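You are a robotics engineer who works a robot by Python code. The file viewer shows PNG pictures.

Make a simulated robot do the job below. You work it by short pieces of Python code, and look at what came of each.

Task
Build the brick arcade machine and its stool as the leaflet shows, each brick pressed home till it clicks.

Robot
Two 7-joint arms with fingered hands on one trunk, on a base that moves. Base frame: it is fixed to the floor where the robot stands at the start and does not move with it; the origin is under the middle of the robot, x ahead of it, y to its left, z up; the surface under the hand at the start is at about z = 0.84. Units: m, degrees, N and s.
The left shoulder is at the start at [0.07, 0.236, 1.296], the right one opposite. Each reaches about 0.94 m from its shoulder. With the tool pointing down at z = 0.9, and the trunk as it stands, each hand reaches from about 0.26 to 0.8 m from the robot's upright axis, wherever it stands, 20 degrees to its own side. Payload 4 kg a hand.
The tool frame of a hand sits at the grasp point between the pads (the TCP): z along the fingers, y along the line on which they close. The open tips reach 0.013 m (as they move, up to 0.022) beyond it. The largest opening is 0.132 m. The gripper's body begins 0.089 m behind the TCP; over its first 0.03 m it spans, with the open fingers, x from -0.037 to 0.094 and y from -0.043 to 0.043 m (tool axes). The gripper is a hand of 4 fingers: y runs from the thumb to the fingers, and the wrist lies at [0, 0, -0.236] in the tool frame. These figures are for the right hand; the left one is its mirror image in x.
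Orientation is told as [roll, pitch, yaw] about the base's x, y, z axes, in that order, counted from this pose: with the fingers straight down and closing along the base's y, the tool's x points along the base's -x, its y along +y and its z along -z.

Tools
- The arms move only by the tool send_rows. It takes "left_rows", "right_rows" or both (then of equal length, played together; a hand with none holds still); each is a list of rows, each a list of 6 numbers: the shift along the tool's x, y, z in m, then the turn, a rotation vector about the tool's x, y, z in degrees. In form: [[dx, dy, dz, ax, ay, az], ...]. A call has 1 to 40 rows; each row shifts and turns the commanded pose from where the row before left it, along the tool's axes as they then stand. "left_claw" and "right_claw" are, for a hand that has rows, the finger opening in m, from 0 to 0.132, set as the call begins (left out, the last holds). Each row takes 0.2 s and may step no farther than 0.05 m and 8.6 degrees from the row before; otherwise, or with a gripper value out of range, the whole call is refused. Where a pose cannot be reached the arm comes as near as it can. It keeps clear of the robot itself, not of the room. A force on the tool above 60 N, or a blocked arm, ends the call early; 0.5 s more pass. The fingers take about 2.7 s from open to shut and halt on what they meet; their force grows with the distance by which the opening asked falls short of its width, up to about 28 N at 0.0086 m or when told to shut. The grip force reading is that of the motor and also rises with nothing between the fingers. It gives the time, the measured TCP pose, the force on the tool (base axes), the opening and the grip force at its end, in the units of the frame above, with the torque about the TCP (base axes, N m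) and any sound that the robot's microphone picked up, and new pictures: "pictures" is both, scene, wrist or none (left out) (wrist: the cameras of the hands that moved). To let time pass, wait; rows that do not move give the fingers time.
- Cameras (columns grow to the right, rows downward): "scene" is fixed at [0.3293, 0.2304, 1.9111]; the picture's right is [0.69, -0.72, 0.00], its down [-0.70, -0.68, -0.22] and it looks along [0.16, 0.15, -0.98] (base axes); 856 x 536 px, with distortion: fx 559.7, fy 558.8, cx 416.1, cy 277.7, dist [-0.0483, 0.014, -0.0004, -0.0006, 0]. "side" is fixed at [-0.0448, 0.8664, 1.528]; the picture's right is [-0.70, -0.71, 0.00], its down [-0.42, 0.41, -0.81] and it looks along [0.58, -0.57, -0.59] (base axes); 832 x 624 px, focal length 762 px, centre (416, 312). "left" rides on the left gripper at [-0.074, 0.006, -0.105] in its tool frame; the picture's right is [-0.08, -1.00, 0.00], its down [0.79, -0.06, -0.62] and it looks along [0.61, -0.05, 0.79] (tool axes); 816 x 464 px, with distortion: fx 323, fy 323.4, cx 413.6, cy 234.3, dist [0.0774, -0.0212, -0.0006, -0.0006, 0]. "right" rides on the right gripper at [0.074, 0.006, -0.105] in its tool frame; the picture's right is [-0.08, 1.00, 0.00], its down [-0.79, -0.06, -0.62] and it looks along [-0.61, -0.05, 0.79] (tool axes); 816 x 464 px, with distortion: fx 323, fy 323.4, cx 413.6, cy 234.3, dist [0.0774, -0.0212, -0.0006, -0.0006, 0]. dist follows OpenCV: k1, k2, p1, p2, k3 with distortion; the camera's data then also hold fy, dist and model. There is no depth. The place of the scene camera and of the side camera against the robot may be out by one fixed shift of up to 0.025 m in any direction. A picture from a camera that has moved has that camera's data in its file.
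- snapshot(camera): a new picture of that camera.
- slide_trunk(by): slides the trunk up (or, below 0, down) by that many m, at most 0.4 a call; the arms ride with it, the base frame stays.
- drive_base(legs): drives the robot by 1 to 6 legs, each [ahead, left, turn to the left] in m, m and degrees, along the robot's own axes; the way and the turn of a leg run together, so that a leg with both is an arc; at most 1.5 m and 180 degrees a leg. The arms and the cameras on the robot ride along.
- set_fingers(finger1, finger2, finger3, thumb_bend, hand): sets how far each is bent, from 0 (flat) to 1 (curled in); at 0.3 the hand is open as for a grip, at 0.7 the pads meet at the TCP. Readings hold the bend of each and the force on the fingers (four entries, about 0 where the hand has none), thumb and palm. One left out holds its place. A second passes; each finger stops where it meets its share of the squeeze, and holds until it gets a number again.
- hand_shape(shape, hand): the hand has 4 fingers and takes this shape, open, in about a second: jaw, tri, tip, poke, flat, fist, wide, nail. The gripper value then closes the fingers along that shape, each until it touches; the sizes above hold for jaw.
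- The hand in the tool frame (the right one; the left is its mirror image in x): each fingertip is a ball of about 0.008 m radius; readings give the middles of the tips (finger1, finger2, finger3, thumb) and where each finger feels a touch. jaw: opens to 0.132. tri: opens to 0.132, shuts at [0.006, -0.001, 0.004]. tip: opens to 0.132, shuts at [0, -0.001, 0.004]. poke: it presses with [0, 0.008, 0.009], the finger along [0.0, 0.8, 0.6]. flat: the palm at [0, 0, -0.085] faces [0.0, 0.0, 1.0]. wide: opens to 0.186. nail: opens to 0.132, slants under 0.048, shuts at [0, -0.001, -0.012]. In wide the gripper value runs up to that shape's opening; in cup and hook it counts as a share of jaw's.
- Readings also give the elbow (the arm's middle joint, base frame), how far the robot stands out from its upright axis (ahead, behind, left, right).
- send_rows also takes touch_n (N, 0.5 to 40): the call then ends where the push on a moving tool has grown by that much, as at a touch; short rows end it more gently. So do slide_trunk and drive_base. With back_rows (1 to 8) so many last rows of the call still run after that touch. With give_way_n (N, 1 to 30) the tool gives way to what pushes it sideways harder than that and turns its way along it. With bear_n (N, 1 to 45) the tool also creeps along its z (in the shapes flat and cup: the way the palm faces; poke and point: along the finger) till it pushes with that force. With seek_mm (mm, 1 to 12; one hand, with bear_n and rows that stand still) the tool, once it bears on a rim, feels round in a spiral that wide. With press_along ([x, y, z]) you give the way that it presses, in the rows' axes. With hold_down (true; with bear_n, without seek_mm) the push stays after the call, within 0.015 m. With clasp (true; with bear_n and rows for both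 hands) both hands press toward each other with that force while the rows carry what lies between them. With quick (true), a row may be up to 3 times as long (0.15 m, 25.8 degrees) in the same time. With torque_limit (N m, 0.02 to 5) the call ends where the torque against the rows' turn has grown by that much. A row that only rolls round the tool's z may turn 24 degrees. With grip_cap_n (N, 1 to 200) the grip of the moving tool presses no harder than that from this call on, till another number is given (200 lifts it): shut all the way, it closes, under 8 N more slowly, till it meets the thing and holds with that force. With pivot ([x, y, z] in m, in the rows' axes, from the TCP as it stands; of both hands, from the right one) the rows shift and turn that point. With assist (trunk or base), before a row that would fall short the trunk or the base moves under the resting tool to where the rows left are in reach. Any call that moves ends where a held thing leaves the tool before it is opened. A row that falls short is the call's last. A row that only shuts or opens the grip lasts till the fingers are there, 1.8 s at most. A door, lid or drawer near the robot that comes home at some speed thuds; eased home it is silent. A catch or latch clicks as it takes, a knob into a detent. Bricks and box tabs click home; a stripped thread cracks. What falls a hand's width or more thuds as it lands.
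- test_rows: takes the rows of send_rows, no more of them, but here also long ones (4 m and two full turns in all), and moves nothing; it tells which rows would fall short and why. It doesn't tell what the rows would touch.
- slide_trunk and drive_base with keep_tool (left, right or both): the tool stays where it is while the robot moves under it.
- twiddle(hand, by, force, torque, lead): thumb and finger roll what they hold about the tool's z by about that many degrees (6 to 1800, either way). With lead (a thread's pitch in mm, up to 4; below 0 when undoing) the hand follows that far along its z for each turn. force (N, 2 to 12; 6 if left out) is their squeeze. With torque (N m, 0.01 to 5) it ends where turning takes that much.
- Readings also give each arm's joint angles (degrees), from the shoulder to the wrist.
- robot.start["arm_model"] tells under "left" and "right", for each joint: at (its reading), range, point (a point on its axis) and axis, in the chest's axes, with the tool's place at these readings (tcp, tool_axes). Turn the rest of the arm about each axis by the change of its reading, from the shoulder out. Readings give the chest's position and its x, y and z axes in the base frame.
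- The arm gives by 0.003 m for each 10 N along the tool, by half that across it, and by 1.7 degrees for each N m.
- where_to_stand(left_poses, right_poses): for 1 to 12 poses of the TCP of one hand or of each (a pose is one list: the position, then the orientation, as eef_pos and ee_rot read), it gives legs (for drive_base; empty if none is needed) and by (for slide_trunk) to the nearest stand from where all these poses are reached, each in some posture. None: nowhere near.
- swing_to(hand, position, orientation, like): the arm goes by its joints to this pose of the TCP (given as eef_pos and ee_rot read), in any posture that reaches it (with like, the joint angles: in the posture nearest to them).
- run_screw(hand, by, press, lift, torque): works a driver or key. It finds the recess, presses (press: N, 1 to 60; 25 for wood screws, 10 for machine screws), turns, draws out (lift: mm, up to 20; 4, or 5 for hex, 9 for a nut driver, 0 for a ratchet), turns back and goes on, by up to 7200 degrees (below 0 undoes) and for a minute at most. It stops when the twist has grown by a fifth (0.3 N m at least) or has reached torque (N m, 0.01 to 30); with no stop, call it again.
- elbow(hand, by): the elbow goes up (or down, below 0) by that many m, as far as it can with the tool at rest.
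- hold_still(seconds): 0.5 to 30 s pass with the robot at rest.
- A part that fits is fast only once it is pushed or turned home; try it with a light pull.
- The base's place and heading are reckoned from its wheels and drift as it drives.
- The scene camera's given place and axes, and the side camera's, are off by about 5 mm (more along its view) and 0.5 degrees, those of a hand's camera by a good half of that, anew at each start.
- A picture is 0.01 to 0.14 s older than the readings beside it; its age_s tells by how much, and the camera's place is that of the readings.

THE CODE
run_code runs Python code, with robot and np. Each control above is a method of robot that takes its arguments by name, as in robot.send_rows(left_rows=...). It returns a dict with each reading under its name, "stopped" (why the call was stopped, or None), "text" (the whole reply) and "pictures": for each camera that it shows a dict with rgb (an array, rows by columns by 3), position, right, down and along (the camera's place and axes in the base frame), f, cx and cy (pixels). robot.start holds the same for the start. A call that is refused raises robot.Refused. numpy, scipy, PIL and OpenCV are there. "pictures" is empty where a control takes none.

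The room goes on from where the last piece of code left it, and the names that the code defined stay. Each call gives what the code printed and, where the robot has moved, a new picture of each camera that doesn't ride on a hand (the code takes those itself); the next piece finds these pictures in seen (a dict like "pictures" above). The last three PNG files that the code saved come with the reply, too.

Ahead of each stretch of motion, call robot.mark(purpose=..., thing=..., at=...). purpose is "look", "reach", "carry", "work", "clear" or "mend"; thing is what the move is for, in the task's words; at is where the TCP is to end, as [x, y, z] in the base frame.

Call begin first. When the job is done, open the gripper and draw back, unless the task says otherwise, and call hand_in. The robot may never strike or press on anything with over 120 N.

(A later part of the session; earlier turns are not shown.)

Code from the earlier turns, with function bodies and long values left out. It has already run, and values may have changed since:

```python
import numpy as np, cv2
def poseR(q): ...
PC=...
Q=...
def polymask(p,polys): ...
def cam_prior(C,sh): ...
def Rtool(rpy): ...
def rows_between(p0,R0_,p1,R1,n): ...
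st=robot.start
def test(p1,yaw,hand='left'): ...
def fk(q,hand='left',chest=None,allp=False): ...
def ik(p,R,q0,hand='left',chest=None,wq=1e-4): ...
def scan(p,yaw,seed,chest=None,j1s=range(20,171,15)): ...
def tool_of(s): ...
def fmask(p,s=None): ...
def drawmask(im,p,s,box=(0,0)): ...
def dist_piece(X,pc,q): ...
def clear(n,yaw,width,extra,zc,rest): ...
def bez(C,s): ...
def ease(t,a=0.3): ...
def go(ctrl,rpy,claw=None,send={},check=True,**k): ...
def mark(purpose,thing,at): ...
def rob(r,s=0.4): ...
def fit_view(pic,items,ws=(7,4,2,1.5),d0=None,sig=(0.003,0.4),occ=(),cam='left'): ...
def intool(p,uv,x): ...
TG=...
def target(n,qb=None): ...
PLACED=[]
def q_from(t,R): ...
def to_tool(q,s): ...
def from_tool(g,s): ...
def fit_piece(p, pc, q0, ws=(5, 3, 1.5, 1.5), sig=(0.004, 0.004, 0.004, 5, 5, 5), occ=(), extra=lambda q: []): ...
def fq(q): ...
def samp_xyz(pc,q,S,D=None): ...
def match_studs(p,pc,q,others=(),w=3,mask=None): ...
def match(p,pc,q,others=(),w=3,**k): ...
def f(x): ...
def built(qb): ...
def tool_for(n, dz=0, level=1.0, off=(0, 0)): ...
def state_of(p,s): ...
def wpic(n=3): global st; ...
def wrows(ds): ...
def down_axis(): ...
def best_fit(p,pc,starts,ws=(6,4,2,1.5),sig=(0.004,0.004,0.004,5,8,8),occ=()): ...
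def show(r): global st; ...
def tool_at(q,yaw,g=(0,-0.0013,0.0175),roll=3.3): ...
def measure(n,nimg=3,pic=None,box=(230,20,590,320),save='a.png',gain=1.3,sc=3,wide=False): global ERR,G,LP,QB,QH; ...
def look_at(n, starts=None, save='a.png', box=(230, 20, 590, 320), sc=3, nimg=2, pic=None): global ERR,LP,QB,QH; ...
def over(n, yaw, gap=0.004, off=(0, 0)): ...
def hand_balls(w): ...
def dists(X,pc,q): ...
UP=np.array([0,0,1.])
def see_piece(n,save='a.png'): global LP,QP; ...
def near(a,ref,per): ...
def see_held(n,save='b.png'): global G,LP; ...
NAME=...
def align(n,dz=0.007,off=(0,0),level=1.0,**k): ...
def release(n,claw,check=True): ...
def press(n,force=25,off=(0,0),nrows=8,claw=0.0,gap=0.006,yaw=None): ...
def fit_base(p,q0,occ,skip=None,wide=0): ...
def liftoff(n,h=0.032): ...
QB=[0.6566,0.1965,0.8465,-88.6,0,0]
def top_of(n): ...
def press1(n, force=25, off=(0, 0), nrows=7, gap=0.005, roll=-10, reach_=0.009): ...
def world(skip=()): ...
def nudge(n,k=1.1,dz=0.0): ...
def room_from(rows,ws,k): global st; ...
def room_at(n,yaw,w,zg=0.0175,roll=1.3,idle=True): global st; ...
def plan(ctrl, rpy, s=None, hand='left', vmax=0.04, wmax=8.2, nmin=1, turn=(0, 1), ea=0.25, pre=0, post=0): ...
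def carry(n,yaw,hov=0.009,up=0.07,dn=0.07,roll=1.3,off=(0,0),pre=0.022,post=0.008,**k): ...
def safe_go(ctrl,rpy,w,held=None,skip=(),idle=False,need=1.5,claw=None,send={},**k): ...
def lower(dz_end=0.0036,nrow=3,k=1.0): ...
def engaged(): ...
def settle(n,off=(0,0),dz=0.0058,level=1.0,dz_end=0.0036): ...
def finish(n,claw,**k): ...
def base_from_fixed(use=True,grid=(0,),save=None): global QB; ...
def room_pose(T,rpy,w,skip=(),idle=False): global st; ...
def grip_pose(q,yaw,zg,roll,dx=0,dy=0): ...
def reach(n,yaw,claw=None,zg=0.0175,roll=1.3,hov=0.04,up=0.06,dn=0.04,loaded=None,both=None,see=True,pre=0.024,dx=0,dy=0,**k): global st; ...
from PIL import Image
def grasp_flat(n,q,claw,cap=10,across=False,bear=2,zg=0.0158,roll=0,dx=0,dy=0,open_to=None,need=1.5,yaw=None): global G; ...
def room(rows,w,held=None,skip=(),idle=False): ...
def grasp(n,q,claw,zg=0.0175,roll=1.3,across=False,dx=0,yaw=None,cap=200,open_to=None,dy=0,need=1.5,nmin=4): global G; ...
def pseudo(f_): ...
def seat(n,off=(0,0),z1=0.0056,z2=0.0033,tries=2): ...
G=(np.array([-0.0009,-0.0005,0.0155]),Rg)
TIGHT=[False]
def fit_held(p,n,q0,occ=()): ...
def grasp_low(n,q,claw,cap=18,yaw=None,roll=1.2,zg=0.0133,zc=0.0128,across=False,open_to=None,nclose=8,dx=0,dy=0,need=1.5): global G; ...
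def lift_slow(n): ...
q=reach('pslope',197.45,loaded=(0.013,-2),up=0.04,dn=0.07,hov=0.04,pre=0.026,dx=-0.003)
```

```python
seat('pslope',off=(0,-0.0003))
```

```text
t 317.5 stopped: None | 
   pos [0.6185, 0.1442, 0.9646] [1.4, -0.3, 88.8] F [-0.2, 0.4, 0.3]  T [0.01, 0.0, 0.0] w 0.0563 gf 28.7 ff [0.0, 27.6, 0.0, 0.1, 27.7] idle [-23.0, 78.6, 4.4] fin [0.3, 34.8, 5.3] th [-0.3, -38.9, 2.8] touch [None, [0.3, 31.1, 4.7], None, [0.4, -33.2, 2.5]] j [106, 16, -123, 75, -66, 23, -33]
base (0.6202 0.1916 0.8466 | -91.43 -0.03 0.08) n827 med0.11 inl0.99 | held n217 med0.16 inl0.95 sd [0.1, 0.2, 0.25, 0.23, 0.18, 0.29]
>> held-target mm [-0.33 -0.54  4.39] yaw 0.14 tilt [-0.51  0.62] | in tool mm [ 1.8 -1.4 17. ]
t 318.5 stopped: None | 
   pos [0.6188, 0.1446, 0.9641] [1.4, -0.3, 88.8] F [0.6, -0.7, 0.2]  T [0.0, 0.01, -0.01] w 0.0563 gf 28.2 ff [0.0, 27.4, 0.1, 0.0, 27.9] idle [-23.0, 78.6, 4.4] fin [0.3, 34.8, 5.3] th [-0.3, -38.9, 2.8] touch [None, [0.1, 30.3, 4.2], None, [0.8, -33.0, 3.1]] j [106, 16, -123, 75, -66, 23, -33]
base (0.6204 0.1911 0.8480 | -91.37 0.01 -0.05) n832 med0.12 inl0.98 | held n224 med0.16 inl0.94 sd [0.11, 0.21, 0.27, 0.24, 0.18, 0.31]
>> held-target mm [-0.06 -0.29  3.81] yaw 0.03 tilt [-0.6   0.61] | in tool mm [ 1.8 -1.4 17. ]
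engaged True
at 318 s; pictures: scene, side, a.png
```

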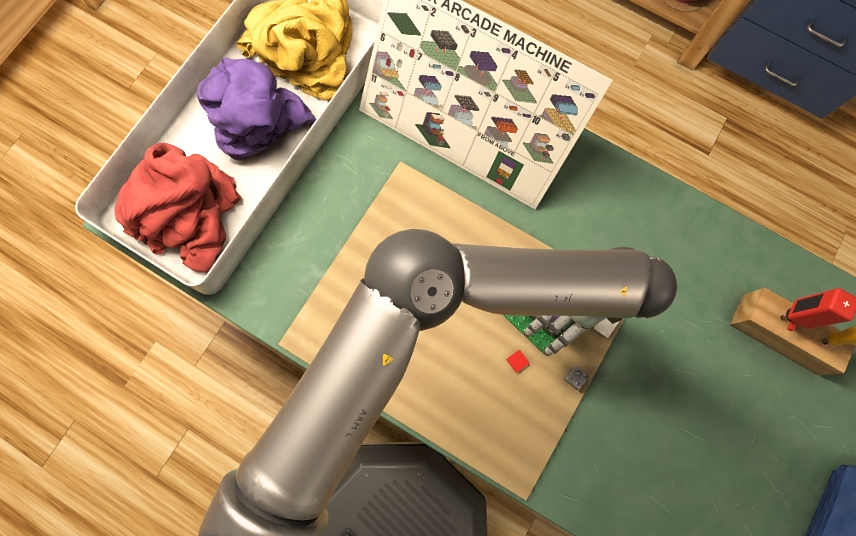

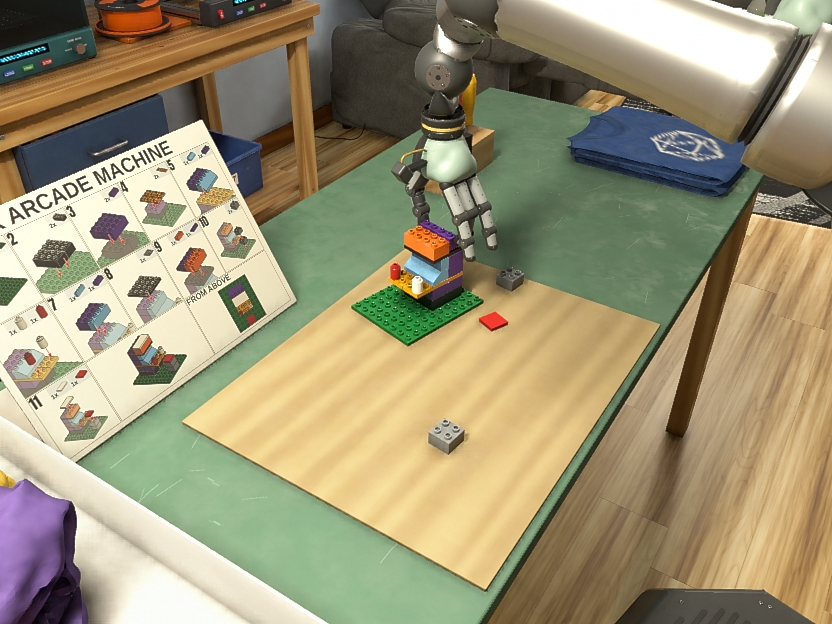

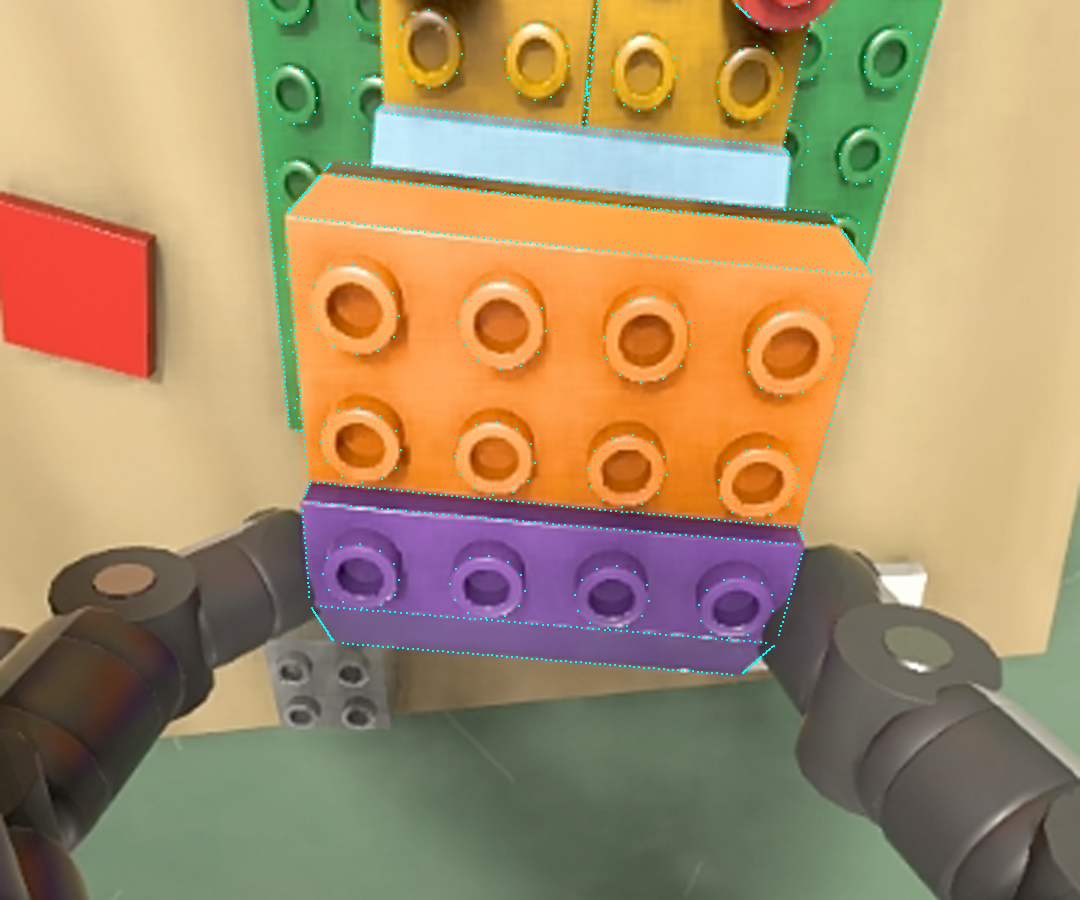

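```python
finish('pslope',0.078,roll=-2,off=(0.0015,0.006),force=36,nrows=8)
```

```text
t 319.8 stopped: None | 
   pos [0.6185, 0.1447, 0.9638] [1.4, -0.3, 89.0] F [-0.1, 0.3, -0.1] [0.13, -0.23, -0.08] T [-0.01, 0.0, 0.0] w 0.0853 gf 0.1 ff [0.0, 0.0, 0.1, 0.0, 0.1] idle [-23.9, 94.5, -5.9] fin [0.0, 46.9, 5.1] th [-0.5, -49.1, 4.5] touch  j [106, 17, -123, 75, -66, 23, -33]
base (0.6202 0.1920 0.8474 | -91.33 0.04 -0.00) n839 med0.12 inl0.98 | piece n251 med0.14 inl0.96 sd [0.09, 0.16, 0.18, 0.24, 0.17, 0.31]
>> piece-target mm [-0.08 -0.17  4.  ] ang [-0.09 -1.54 -0.78] in tool [ 2.1 -1.4 17. ]
room [(6.0, 'pslope', 'row6.0', 'ball0'), (12.2, 'orange', 'row6.0', 'ball0')]
t 321.5 stopped: None | 
   pos [0.6691, 0.1485, 0.9908] [-2.0, 0.0, 88.7] F [-0.4, 0.5, -1.0]  T [0.04, -0.01, 0.01] w 0.0788 gf 0.1 ff [0.0, 0.0, 0.1, 0.0, 0.1] idle [-22.8, 102.8, -11.9] fin [0.0, 46.9, 5.1] th [-0.5, -49.1, 4.5] touch  j [107, 13, -125, 64, -67, 26, -39]
   rows 6 err mm [ 1.7 -0.5 -0.6]
t 323.6 stopped: None | heard: click
   pos [0.6673, 0.1477, 0.9738] [0.0, 0.3, 88.8] F [1.5, 4.1, 36.5] [0.74, 1.56, 19.62] T [0.16, 1.7, -0.15] w 0.0774 gf 0.0 ff [0.0, 36.3, 0.0, 0.0, 0.0] idle [-22.8, 102.8, -11.9] fin [-0.8, 47.7, 3.5] th [-0.5, -49.1, 4.5] touch [None, [-1.8, 47.6, 12.1], None, None] j [104, 10, -126, 59, -67, 29, -41]
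base (0.6198 0.1913 0.8471 | -91.28 0.05 -0.05) n1050 med0.14 inl0.91 | piece n159 med0.24 inl0.84 sd [0.24, 0.29, 0.37, 0.3, 0.3, 0.46]
>> piece-target mm [0.61 0.62 0.96] ang [ 0.1  -0.66 -0.9 ] in tool [ 4.9 48.1 30.8]
click True
['blackB', 'blackA', 'purB', 'purA', 'yelA', 'yelB', 'purC', 'bslope', 'red', 'white', 'purD', 'blue', 'bplate', 'orange', 'pslope']
at 324 s; pictures: scene, side, b.png, a.png
```

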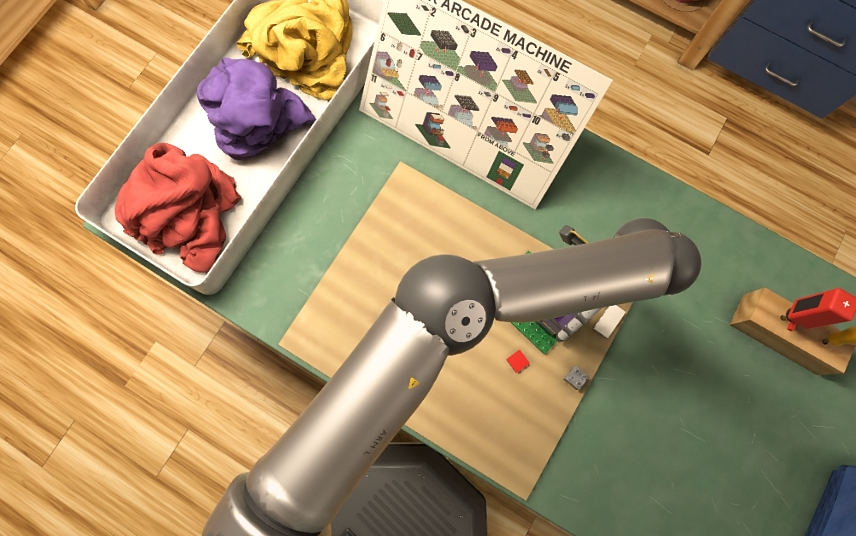

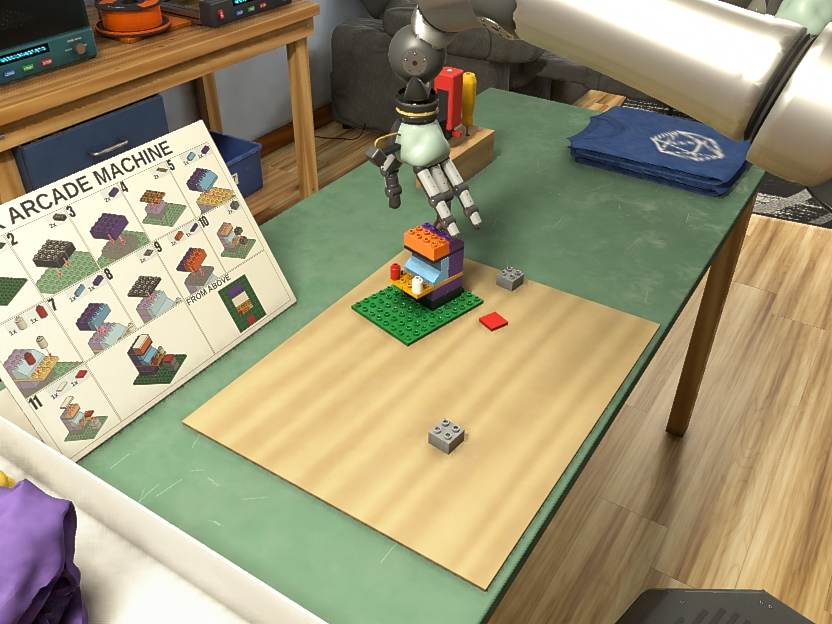

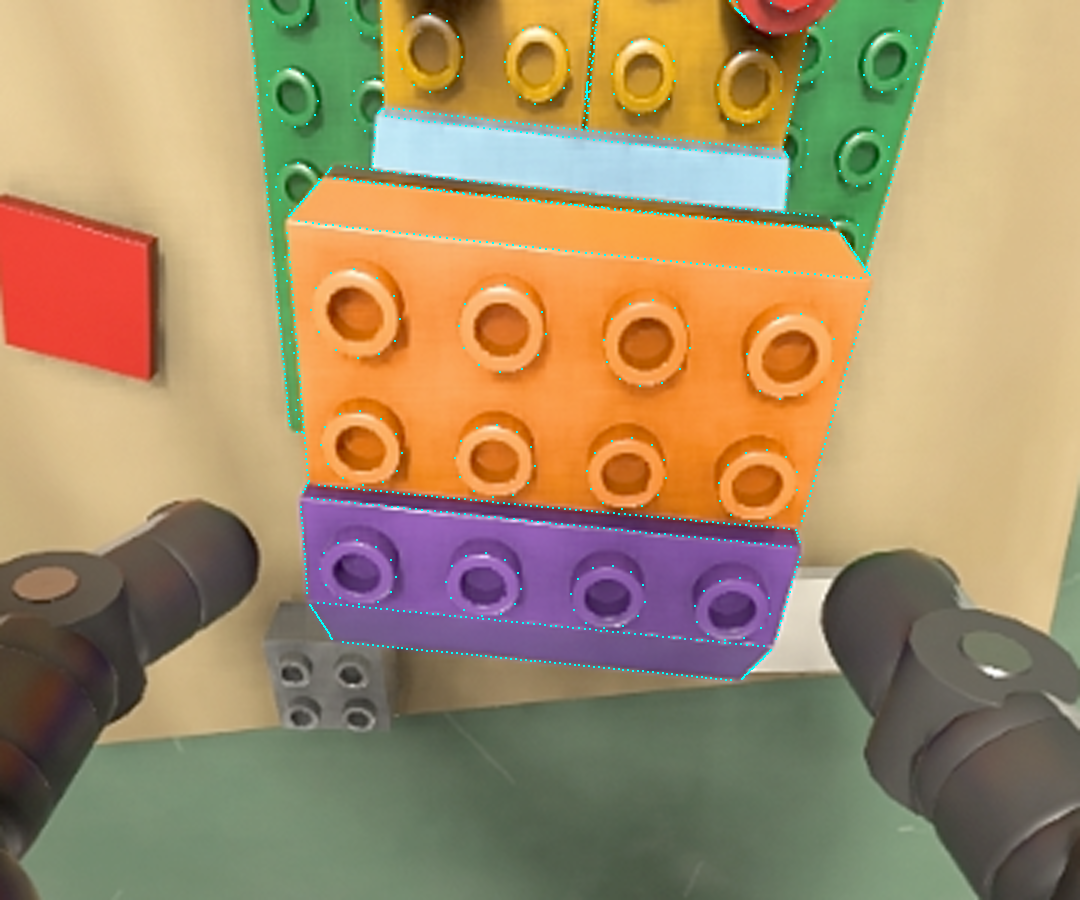

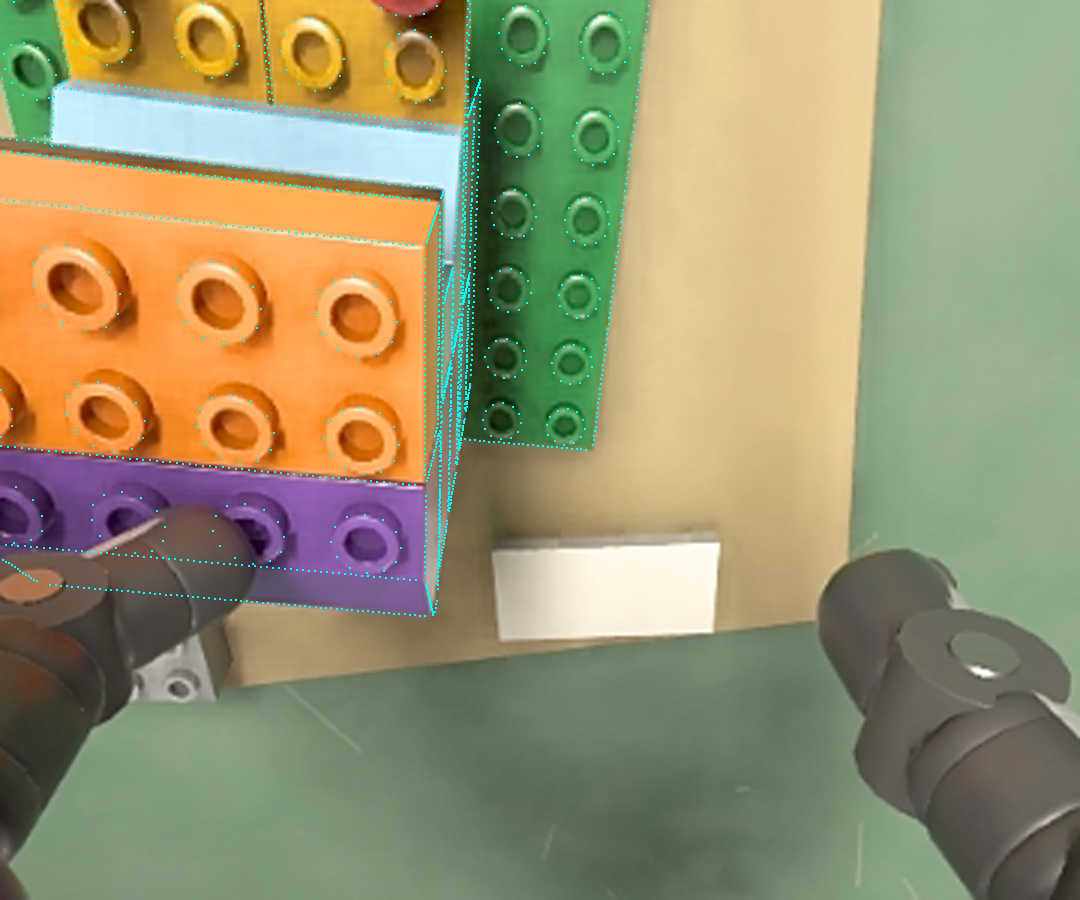

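```python
TIGHT[0]=False
for n_,yws in (('greyB',(93.2,183.2,3.2)),('greyA',(96,)),('wtile',(96,6,186)),('rtile',(79,169,-11))):
    for yw in yws:
        T,rpy=grip_pose(Q[n_],yw,0.020 if 'grey' in n_ else 0.013,2)
        print(n_,yw,room_pose(T,rpy,0.046,skip=(n_,),idle=True),room_pose(T+UP*0.04,rpy,0.078,skip=(n_,)))
for n_ in ('greyA','greyB','rtile'):
    t=target(n_,QB); print(n_,np.round(t[:3],4),[room_pose(np.array(t[:3])+UP*(0.020 if 'grey' in n_ else 0.013),[3.3,0,88.6],w,idle=True) for w in (0.026,0.046)])
p=robot.snapshot(camera='side')['pictures']['side']; Image.fromarray(p['rgb']).crop((340,130,540,350)).resize((1000,1100),Image.LANCZOS).save('a.png')
```

```text
greyB 93.2 [(12.8, 'pslope', 'ball12'), (23.2, 'bplate', 'ball12')] [(39.5, 'pslope', 'ball12'), (50.8, 'orange', 'ball12')]
greyB 183.2 [(26.3, 'purC', 'ball5'), (26.7, 'purD', 'ball5')] [(25.8, 'pslope', 'ball5'), (26.1, 'bplate', 'ball5')]
greyB 3.2 [(-3.5, 'purC', 'ball7'), (-3.5, 'yelB', 'ball7')] [(-3.5, 'bplate', 'ball7'), (-3.5, 'purD', 'ball7')]
greyA 96 [(145.4, 'base', 'ball5'), (192.6, 'yelB', 'ball5')] [(153.4, 'base', 'ball3'), (197.3, 'white', 'ball5')]
wtile 96 [(8.1, 'greyB', 'ball9'), (9.3, 'pslope', 'ball12')] [(32.7, 'pslope', 'ball12'), (34.6, 'orange', 'ball12')]
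wtile 6 [(-8.5, 'base', 'ball17'), (-1.7, 'purB', 'ball10')] [(-1.7, 'purD', 'ball10'), (-1.0, 'bslope', 'ball9')]
wtile 186 [(6.0, 'base', 'ball3'), (20.7, 'purC', 'ball5')] [(20.6, 'bplate', 'ball5'), (20.6, 'pslope', 'ball5')]
rtile 79 [(3.4, 'base', 'ball3'), (6.0, 'purC', 'ball5')] [(5.4, 'bplate', 'ball5'), (5.4, 'pslope', 'ball5')]
rtile 169 [(17.9, 'greyB', 'ball19'), (29.7, 'base', 'ball4')] [(41.9, 'base', 'ball3'), (47.0, 'greyB', 'ball9')]
rtile -11 [(-16.8, 'pslope', 'ball12'), (0.6, 'base', 'ball14')] [(23.2, 'pslope', 'ball12'), (29.5, 'white', 'ball7')]
greyA [0.6212 0.2553 0.8535] [[(1.0, 'base', 'ball3'), (19.2, 'yelA', 'ball4')], [(0.4, 'base', 'ball3'), (19.7, 'white', 'ball11')]]
greyB [0.6212 0.2552 0.8727] [[(19.7, 'red', 'ball4'), (20.1, 'yelA', 'ball4')], [(19.6, 'base', 'ball3'), (21.0, 'yelA', 'ball4')]]
rtile [0.6212 0.2552 0.8919] [[(19.7, 'red', 'ball4'), (22.1, 'white', 'ball1')], [(22.4, 'red', 'ball4'), (22.7, 'yelA', 'ball3')]]
at 324 s; pictures: a.png
```

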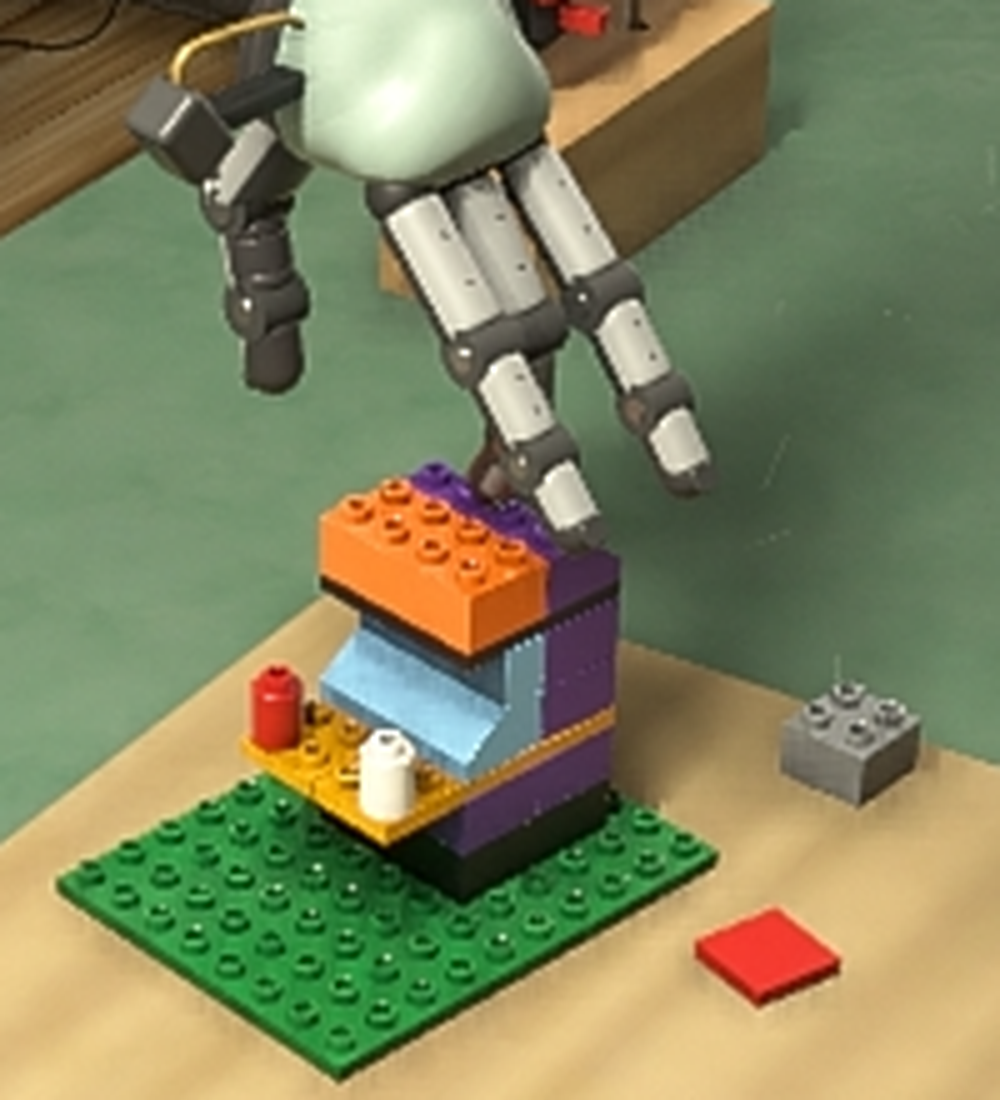

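```python
q=reach('greyB',93.2,loaded=(0.014,-2),zg=0.020,roll=3.3,up=0.04,dn=0.10,hov=0.04,pre=0.026)
base_from_fixed()
```

```text
room after row 3 [(25.7, 'pslope', 'row0.2', 'ball0'), (34.9, 'greyB', 'row6.0', 'ball3')]
t 325.8 stopped: None | 
   pos [0.5636, 0.0424, 0.9023] [3.3, 0.3, 93.0] F [-0.2, 0.2, -0.3]  T [-0.01, -0.01, 0.01] w 0.0784 gf 0.1 ff [0.0, 0.1, 0.0, 0.0, 0.0] idle [-22.8, 102.8, -11.9] fin [0.5, 47.5, 4.2] th [-0.5, -49.1, 4.5] touch  j [97, 8, -118, 78, -65, 16, -17]
   rows 9 err mm [ 1.9  0.9 -4. ]
piece greyB (0.5616 0.0420 0.8476 | -86.72 -0.04 -0.03) moved mm [0.6 0.6 1.3] yaw 0.04 {'n': 177, 'med': 0.14, 'inl': 0.95, 'sd': array([0.08, 0.26, 0.49, 0.33, 0.14, 0.15])}
   scene (0.6196 0.1910 0.8468 | -91.45) 157 0.9 0.16
   side (0.6195 0.1909 0.8468 | -91.22) 416 0.94 0.15
   work moved mm [-0.3 -0.4] deg 0.1
at 326 s; pictures: scene, side, a.png
```

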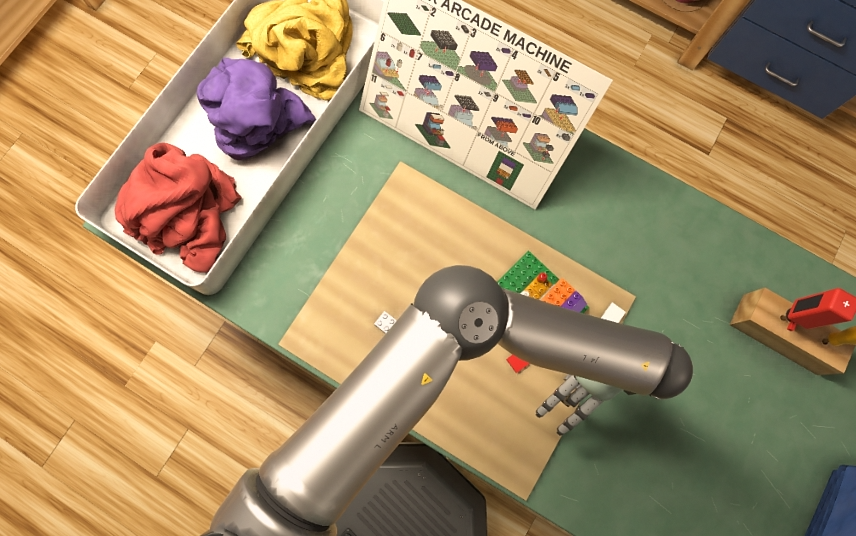

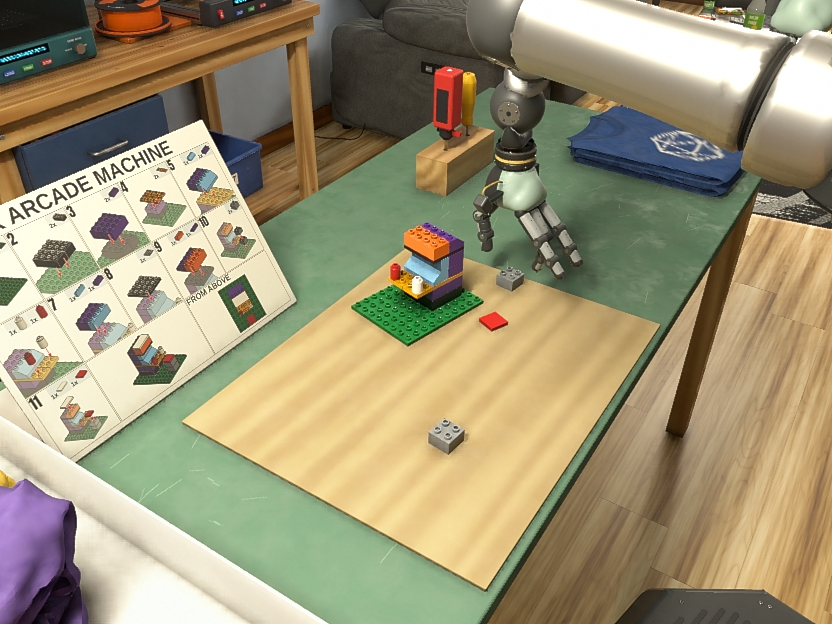

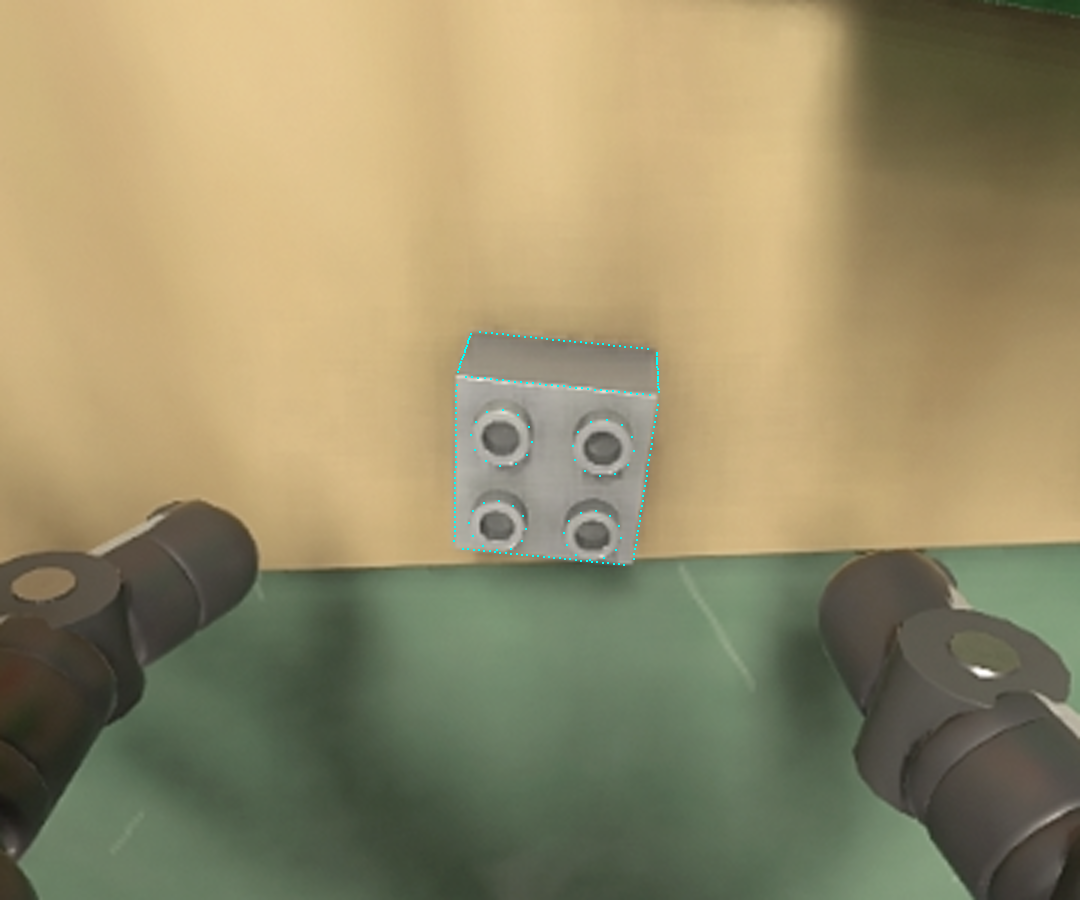

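```python
TG['greyA'],TG['greyB']=TG['greyB'],TG['greyA']
grasp('greyB',q,0.010,zg=0.020,roll=3.3,yaw=93.2,open_to=0.046,nmin=5,dy=-0.001)
def carry2(n,yaw,c1,c2,hov=0.009,off=(0,0),pre=0.022,post=0.008,roll=None,pitch=0,dry=False,need=4,**k):
    t=target(n,QB); qh=from_tool(G,st); y0=st['left_ee_rot'][2]; y0+=360*(y0<-60)
    per=90 if PC[n]['nx']==PC[n]['ny'] else 180
    yw=near(y0+t[3]-qh[3],yaw,per); assert abs(yw-yaw)<15,yw
    rpy=[st['left_ee_rot'][0] if roll is None else roll,pitch,yw]; T=np.array(t[:3])-Rtool(rpy)@G[0]
    p0=np.array(st['left_eef_pos']); p1=T+UP*hov+np.r_[off,0]
    k.setdefault('turn',(0.12,0.88)); k.setdefault('ea',0.3); ctrl=[p0+np.array(c1),p1+np.array(c2),p1]
    if dry:
        rows=plan(ctrl,rpy,pre=pre,post=post,**k); print(len(rows),[(float(a[0]),)+a[1:] for a in room(rows,st['left_gripper_width']+0.004,held=n,idle=True,skip=('base',))],robot.test_rows(left_rows=rows)['text'].split('\n')[0][:120]); return
    mark('carry',NAME[n],T+UP*0.0034)
    safe_go(ctrl,rpy,st['left_gripper_width']+0.004,held=n,idle=True,pre=pre,post=post,need=need,**k); measure(n)
for c1,c2 in (((-0.08,0,0.06),(-0.10,0.06,0.08)),((-0.07,0,0.10),(-0.06,0.06,0.11)),((-0.04,0,0.16),(-0.02,0.03,0.16)),((-0.10,0,0.05),(-0.12,0.08,0.06))):
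    carry2('greyB',88.7,c1,c2,dry=True,post=0.012)
```

```text
room [(11.5, 'pslope', 'row5.0', 'ball12'), (22.7, 'bplate', 'row5.0', 'ball12')]
t 327.3 stopped: None | 
   pos [0.5622, 0.0414, 0.867] [3.5, -0.2, 93.4] F [-0.3, 0.5, 1.1]  T [0.02, 0.02, -0.04] w 0.0448 gf 0.1 ff [0.0, 0.0, 0.0, 0.0, 0.0] idle [-22.8, 102.8, -12.9] fin [0.5, 28.4, 5.4] th [-0.5, -33.1, 3.3] touch  j [94, 7, -120, 74, -64, 14, -18]
   rows 5 err mm [ 1.  -0.6 -0.7]
t 328.6 stopped: None | 
   pos [0.5623, 0.0414, 0.8671] [3.5, -0.2, 93.4] F [0.0, -0.1, 0.2] [0.37, 0.05, 0.28] T [-0.03, 0.0, -0.02] w 0.0262 gf 27.9 ff [0.1, 27.4, 0.0, 0.0, 27.5] idle [-23.5, 94.4, -4.4] fin [-0.7, 20.3, 4.4] th [0.6, -22.0, 3.0] touch [None, [0.6, 15.6, 3.7], None, [0.6, -16.2, 2.4]] j [94, 7, -120, 74, -64, 14, -18]
held (0.5624 0.0425 0.8484 | -86.52 -0.30 0.38) {'n': 163, 'med': 0.15, 'inl': 1.0, 'sd': array([0.19, 0.28, 0.34, 0.36, 0.36, 0.59])} in tool [-0.4 -1.6 19. ]
13 [(-2.5, 'orange', 'row7.2', 'ball5'), (1.7, 'pslope', 'row6.2', 'ball5'), (4.5, 'base', 'row13.0', 'ball22')] every row is in reach
13 [(-3.0, 'orange', 'row7.2', 'ball4'), (3.1, 'pslope', 'row6.5', 'ball4'), (4.5, 'base', 'row13.0', 'ball22')] every row is in reach
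14 [(3.9, 'orange', 'row8.5', 'ball34'), (4.5, 'base', 'row14.0', 'ball22'), (10.8, 'pslope', 'row6.2', 'ball3')] every row is in reach
14 [(4.5, 'base', 'row14.0', 'ball22'), (9.8, 'orange', 'row7.5', 'ball5'), (11.3, 'pslope', 'row0.2', 'ball12')] every row is in reach
at 329 s; pictures: scene, side, b.png
```

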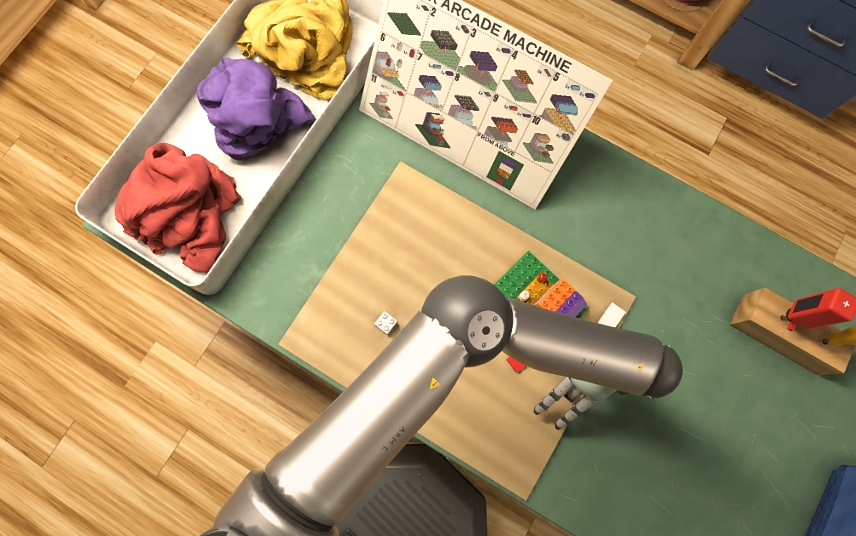

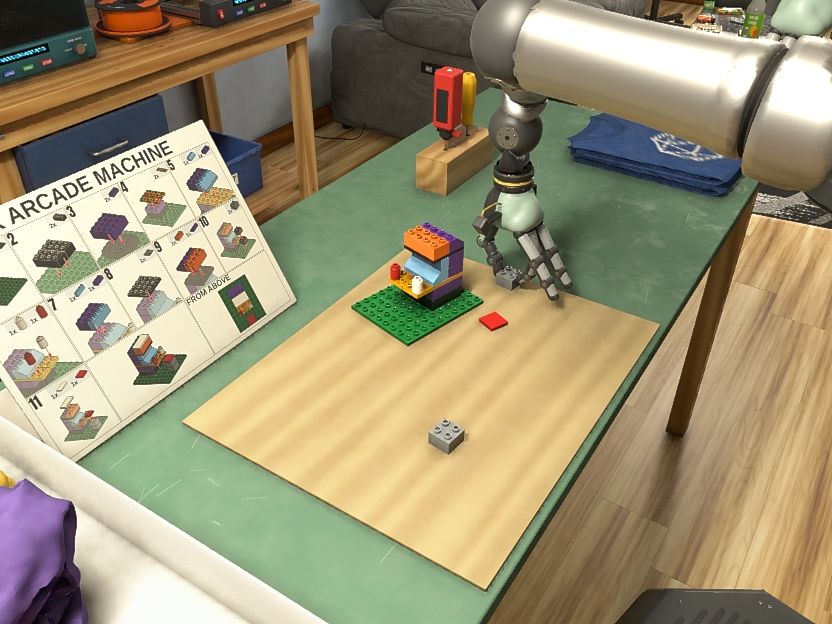

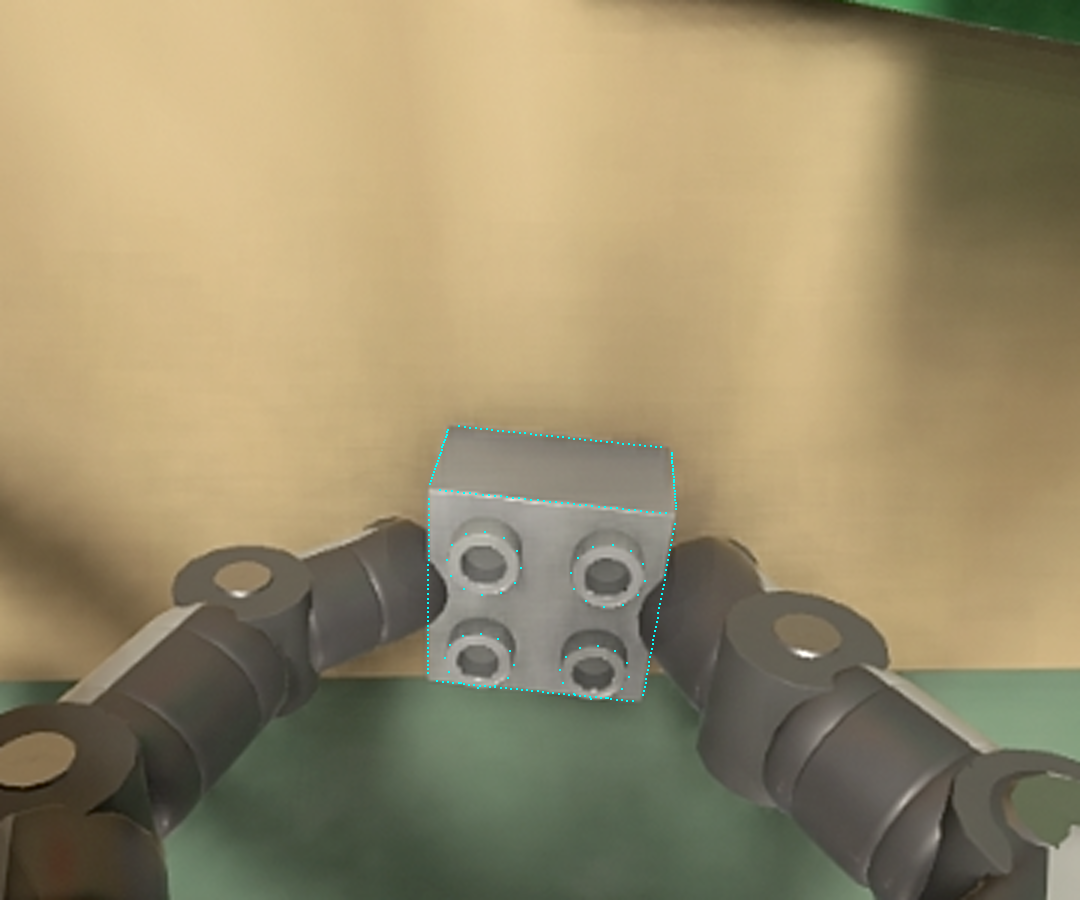

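```python
c1,c2=(-0.13,0.02,0.05),(-0.16,0.07,0.06)
carry2('greyB',88.7,c1,c2,dry=True,post=0.014,pre=0.018)
t=target('greyB',QB); p0=np.array(st['left_eef_pos']); p1=np.array(t[:3])+UP*0.028
rows=plan([p0+np.array(c1),p1+np.array(c2),p1],[3.5,0,88.7],pre=0.018,post=0.014,turn=(0.12,0.88),ea=0.3)
c=room_from(rows[:-3],(0.03,),3); print(c); assert c[0][0]>18
TIGHT[0]=True
carry2('greyB',88.7,c1,c2,post=0.014,pre=0.018)
```

```text
15 [(4.5, 'base', 'row15.0', 'ball22'), (11.2, 'pslope', 'row0.2', 'ball12'), (18.8, 'yelA', 'row14.2', 'ball4')] every row is in reach
[(np.float64(28.3), 'white', 'row7.5', 'ball4'), (np.float64(28.5), 'red', 'row9.0', 'ball4'), (np.float64(29.0), 'base', 'row9.0', 'ball3')]
room [(4.5, 'base', 'row15.0', 'ball22'), (11.2, 'pslope', 'row0.2', 'ball12')]
t 332.0 stopped: None | 
   pos [0.6209, 0.2553, 0.8802] [3.4, 0.0, 88.6] F [0.1, -0.1, 0.1]  T [-0.02, -0.02, -0.01] w 0.0262 gf 28.3 ff [0.0, 26.7, 0.0, 0.0, 26.7] idle [-23.5, 78.5, 2.8] fin [-0.7, 20.3, 4.4] th [0.6, -22.0, 3.0] touch [None, [0.0, 14.7, 4.0], None, [-0.2, -16.0, 2.5]] j [96, 26, -125, 68, -64, 19, -47]
   rows 15 err mm [-0.5  0.8 -1.5]
base (0.6201 0.1907 0.8472 | -91.37 -0.10 -0.06) n1060 med0.17 inl0.92 | held n164 med0.11 inl1.00 sd [0.13, 0.2, 0.25, 0.27, 0.31, 0.41]
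>> held-target mm [-0.4   1.07  8.36] yaw 0.04 tilt [-0.44  0.48] | in tool mm [-0.5 -1.6 19. ]
at 332 s; pictures: scene, side, a.png
```

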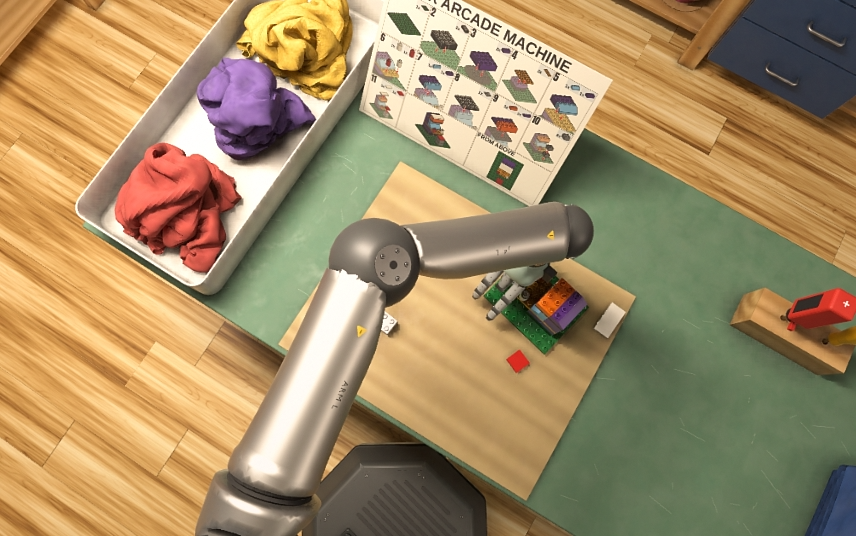

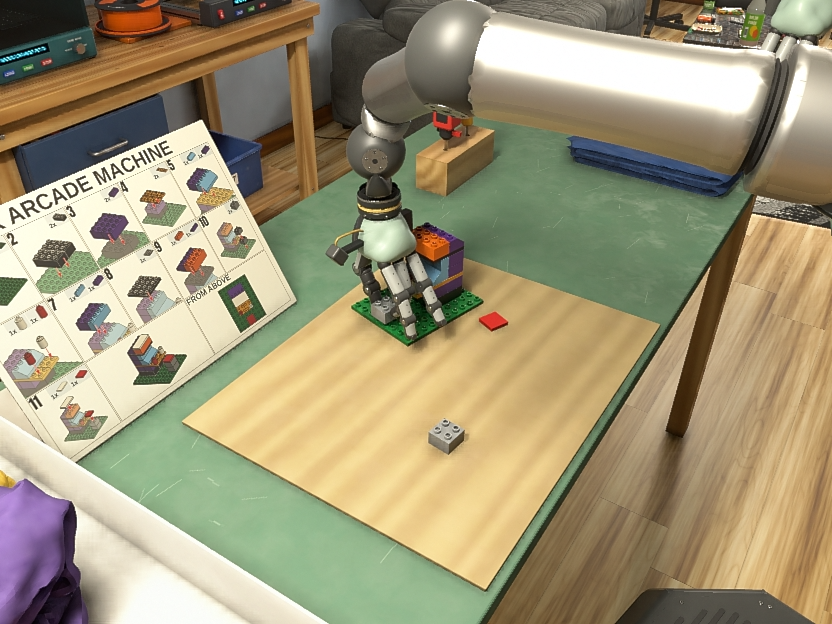

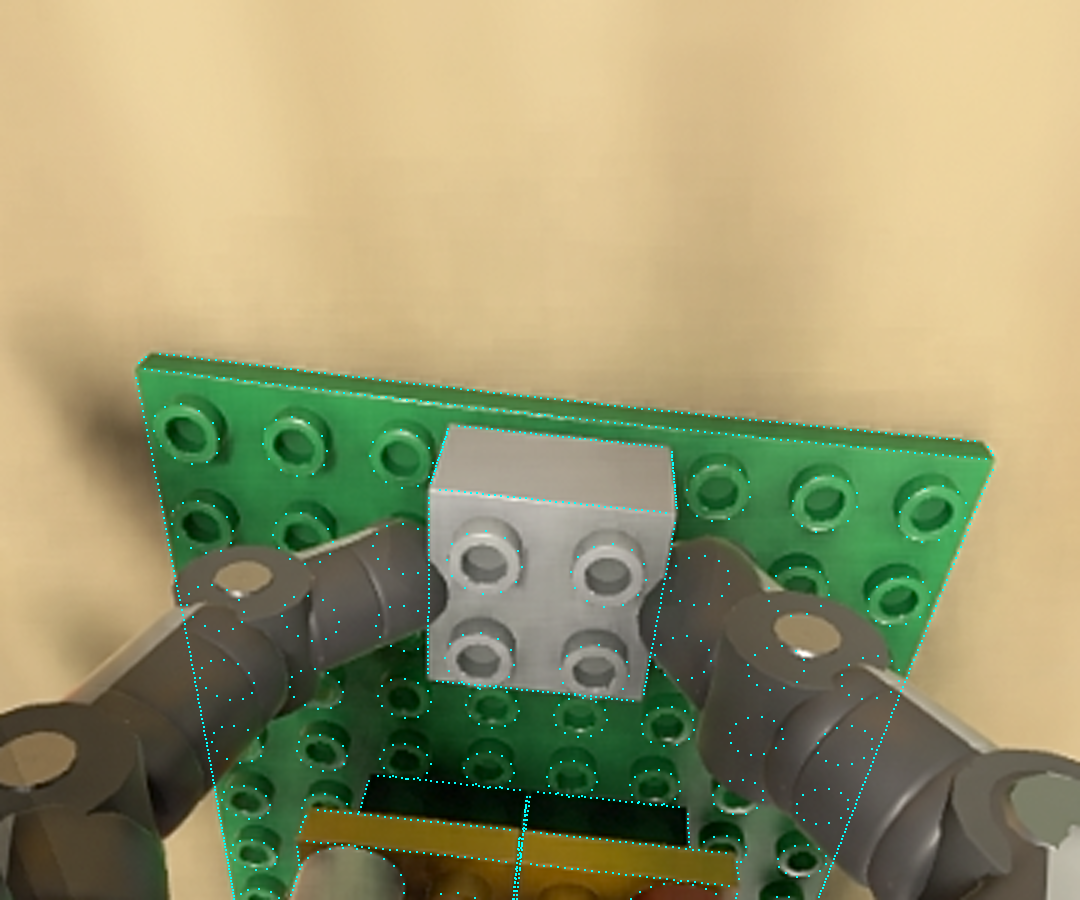

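```python
if seat('greyB'):
    mark('work',NAME['greyB'],np.array(st['left_eef_pos'])-UP*0.004)
    r=show(robot.send_rows(left_rows=[[0]*6]*6,bear_n=15,press_along=down_axis())); measure('greyB')
```

```text
t 332.9 stopped: None | 
   pos [0.6233, 0.2546, 0.8788] [3.3, 0.0, 88.8] F [0.0, -0.4, -0.9]  T [0.0, 0.0, 0.0] w 0.0262 gf 27.9 ff [0.0, 26.8, 0.0, 0.0, 26.8] idle [-23.5, 78.5, 2.8] fin [-0.7, 20.3, 4.4] th [0.6, -22.0, 3.0] touch [None, [0.3, 14.5, 4.2], None, [0.7, -16.1, 3.0]] j [96, 25, -125, 68, -64, 19, -47]
base (0.6208 0.1911 0.8468 | -91.34 -0.15 -0.08) n1079 med0.18 inl0.91 | held n164 med0.10 inl1.00 sd [0.13, 0.2, 0.25, 0.27, 0.31, 0.41]
>> held-target mm [ 0.21 -0.88  5.74] yaw 0.06 tilt [-0.42  0.46] | in tool mm [-0.5 -1.6 19. ]
t 333.7 stopped: None | 
   pos [0.6209, 0.2551, 0.8759] [3.3, 0.0, 88.8] F [0.6, 0.1, -0.1]  T [-0.02, 0.02, 0.01] w 0.0262 gf 28.0 ff [0.0, 27.0, 0.0, 0.0, 26.7] idle [-23.5, 78.5, 2.8] fin [-0.7, 20.3, 4.4] th [0.6, -22.0, 3.0] touch [None, [0.3, 14.5, 4.0], None, [-0.4, -16.4, 3.2]] j [96, 25, -125, 68, -64, 19, -47]
base (0.6214 0.1922 0.8475 | -91.31 -0.13 -0.03) n1067 med0.18 inl0.91 | held n163 med0.11 inl1.00 sd [0.13, 0.2, 0.25, 0.27, 0.31, 0.4]
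>> held-target mm [-0.    0.05  3.73] yaw 0.04 tilt [-0.14  0.43] | in tool mm [-0.6 -1.6 18.9]
engaged True
t 335.1 stopped: None | heard: click
   pos [0.6224, 0.2551, 0.871] [3.1, 0.0, 88.8] F [-3.5, 1.1, 15.6] [-2.19, 0.97, 10.89] T [-0.01, -0.04, 0.01] w 0.0272 gf 27.8 ff [0.0, 32.0, 0.0, 0.1, 31.9] idle [-23.5, 78.5, 2.8] fin [0.8, 21.5, 4.8] th [0.2, -21.0, 2.1] touch [None, [-0.2, 15.3, 4.1], None, [-0.4, -17.2, 4.3]] j [95, 25, -125, 66, -63, 19, -48]
base (0.6200 0.1915 0.8461 | -91.52 -0.16 0.11) n985 med0.18 inl0.91 | held n164 med0.12 inl0.96 sd [0.12, 0.22, 0.25, 0.27, 0.34, 0.4]
>> held-target mm [0.01 0.04 0.27] yaw 0.11 tilt [ 0.43 -0.05] | in tool mm [-0.7 -0.7 18. ]
at 335 s; pictures: scene, side, a.png
```

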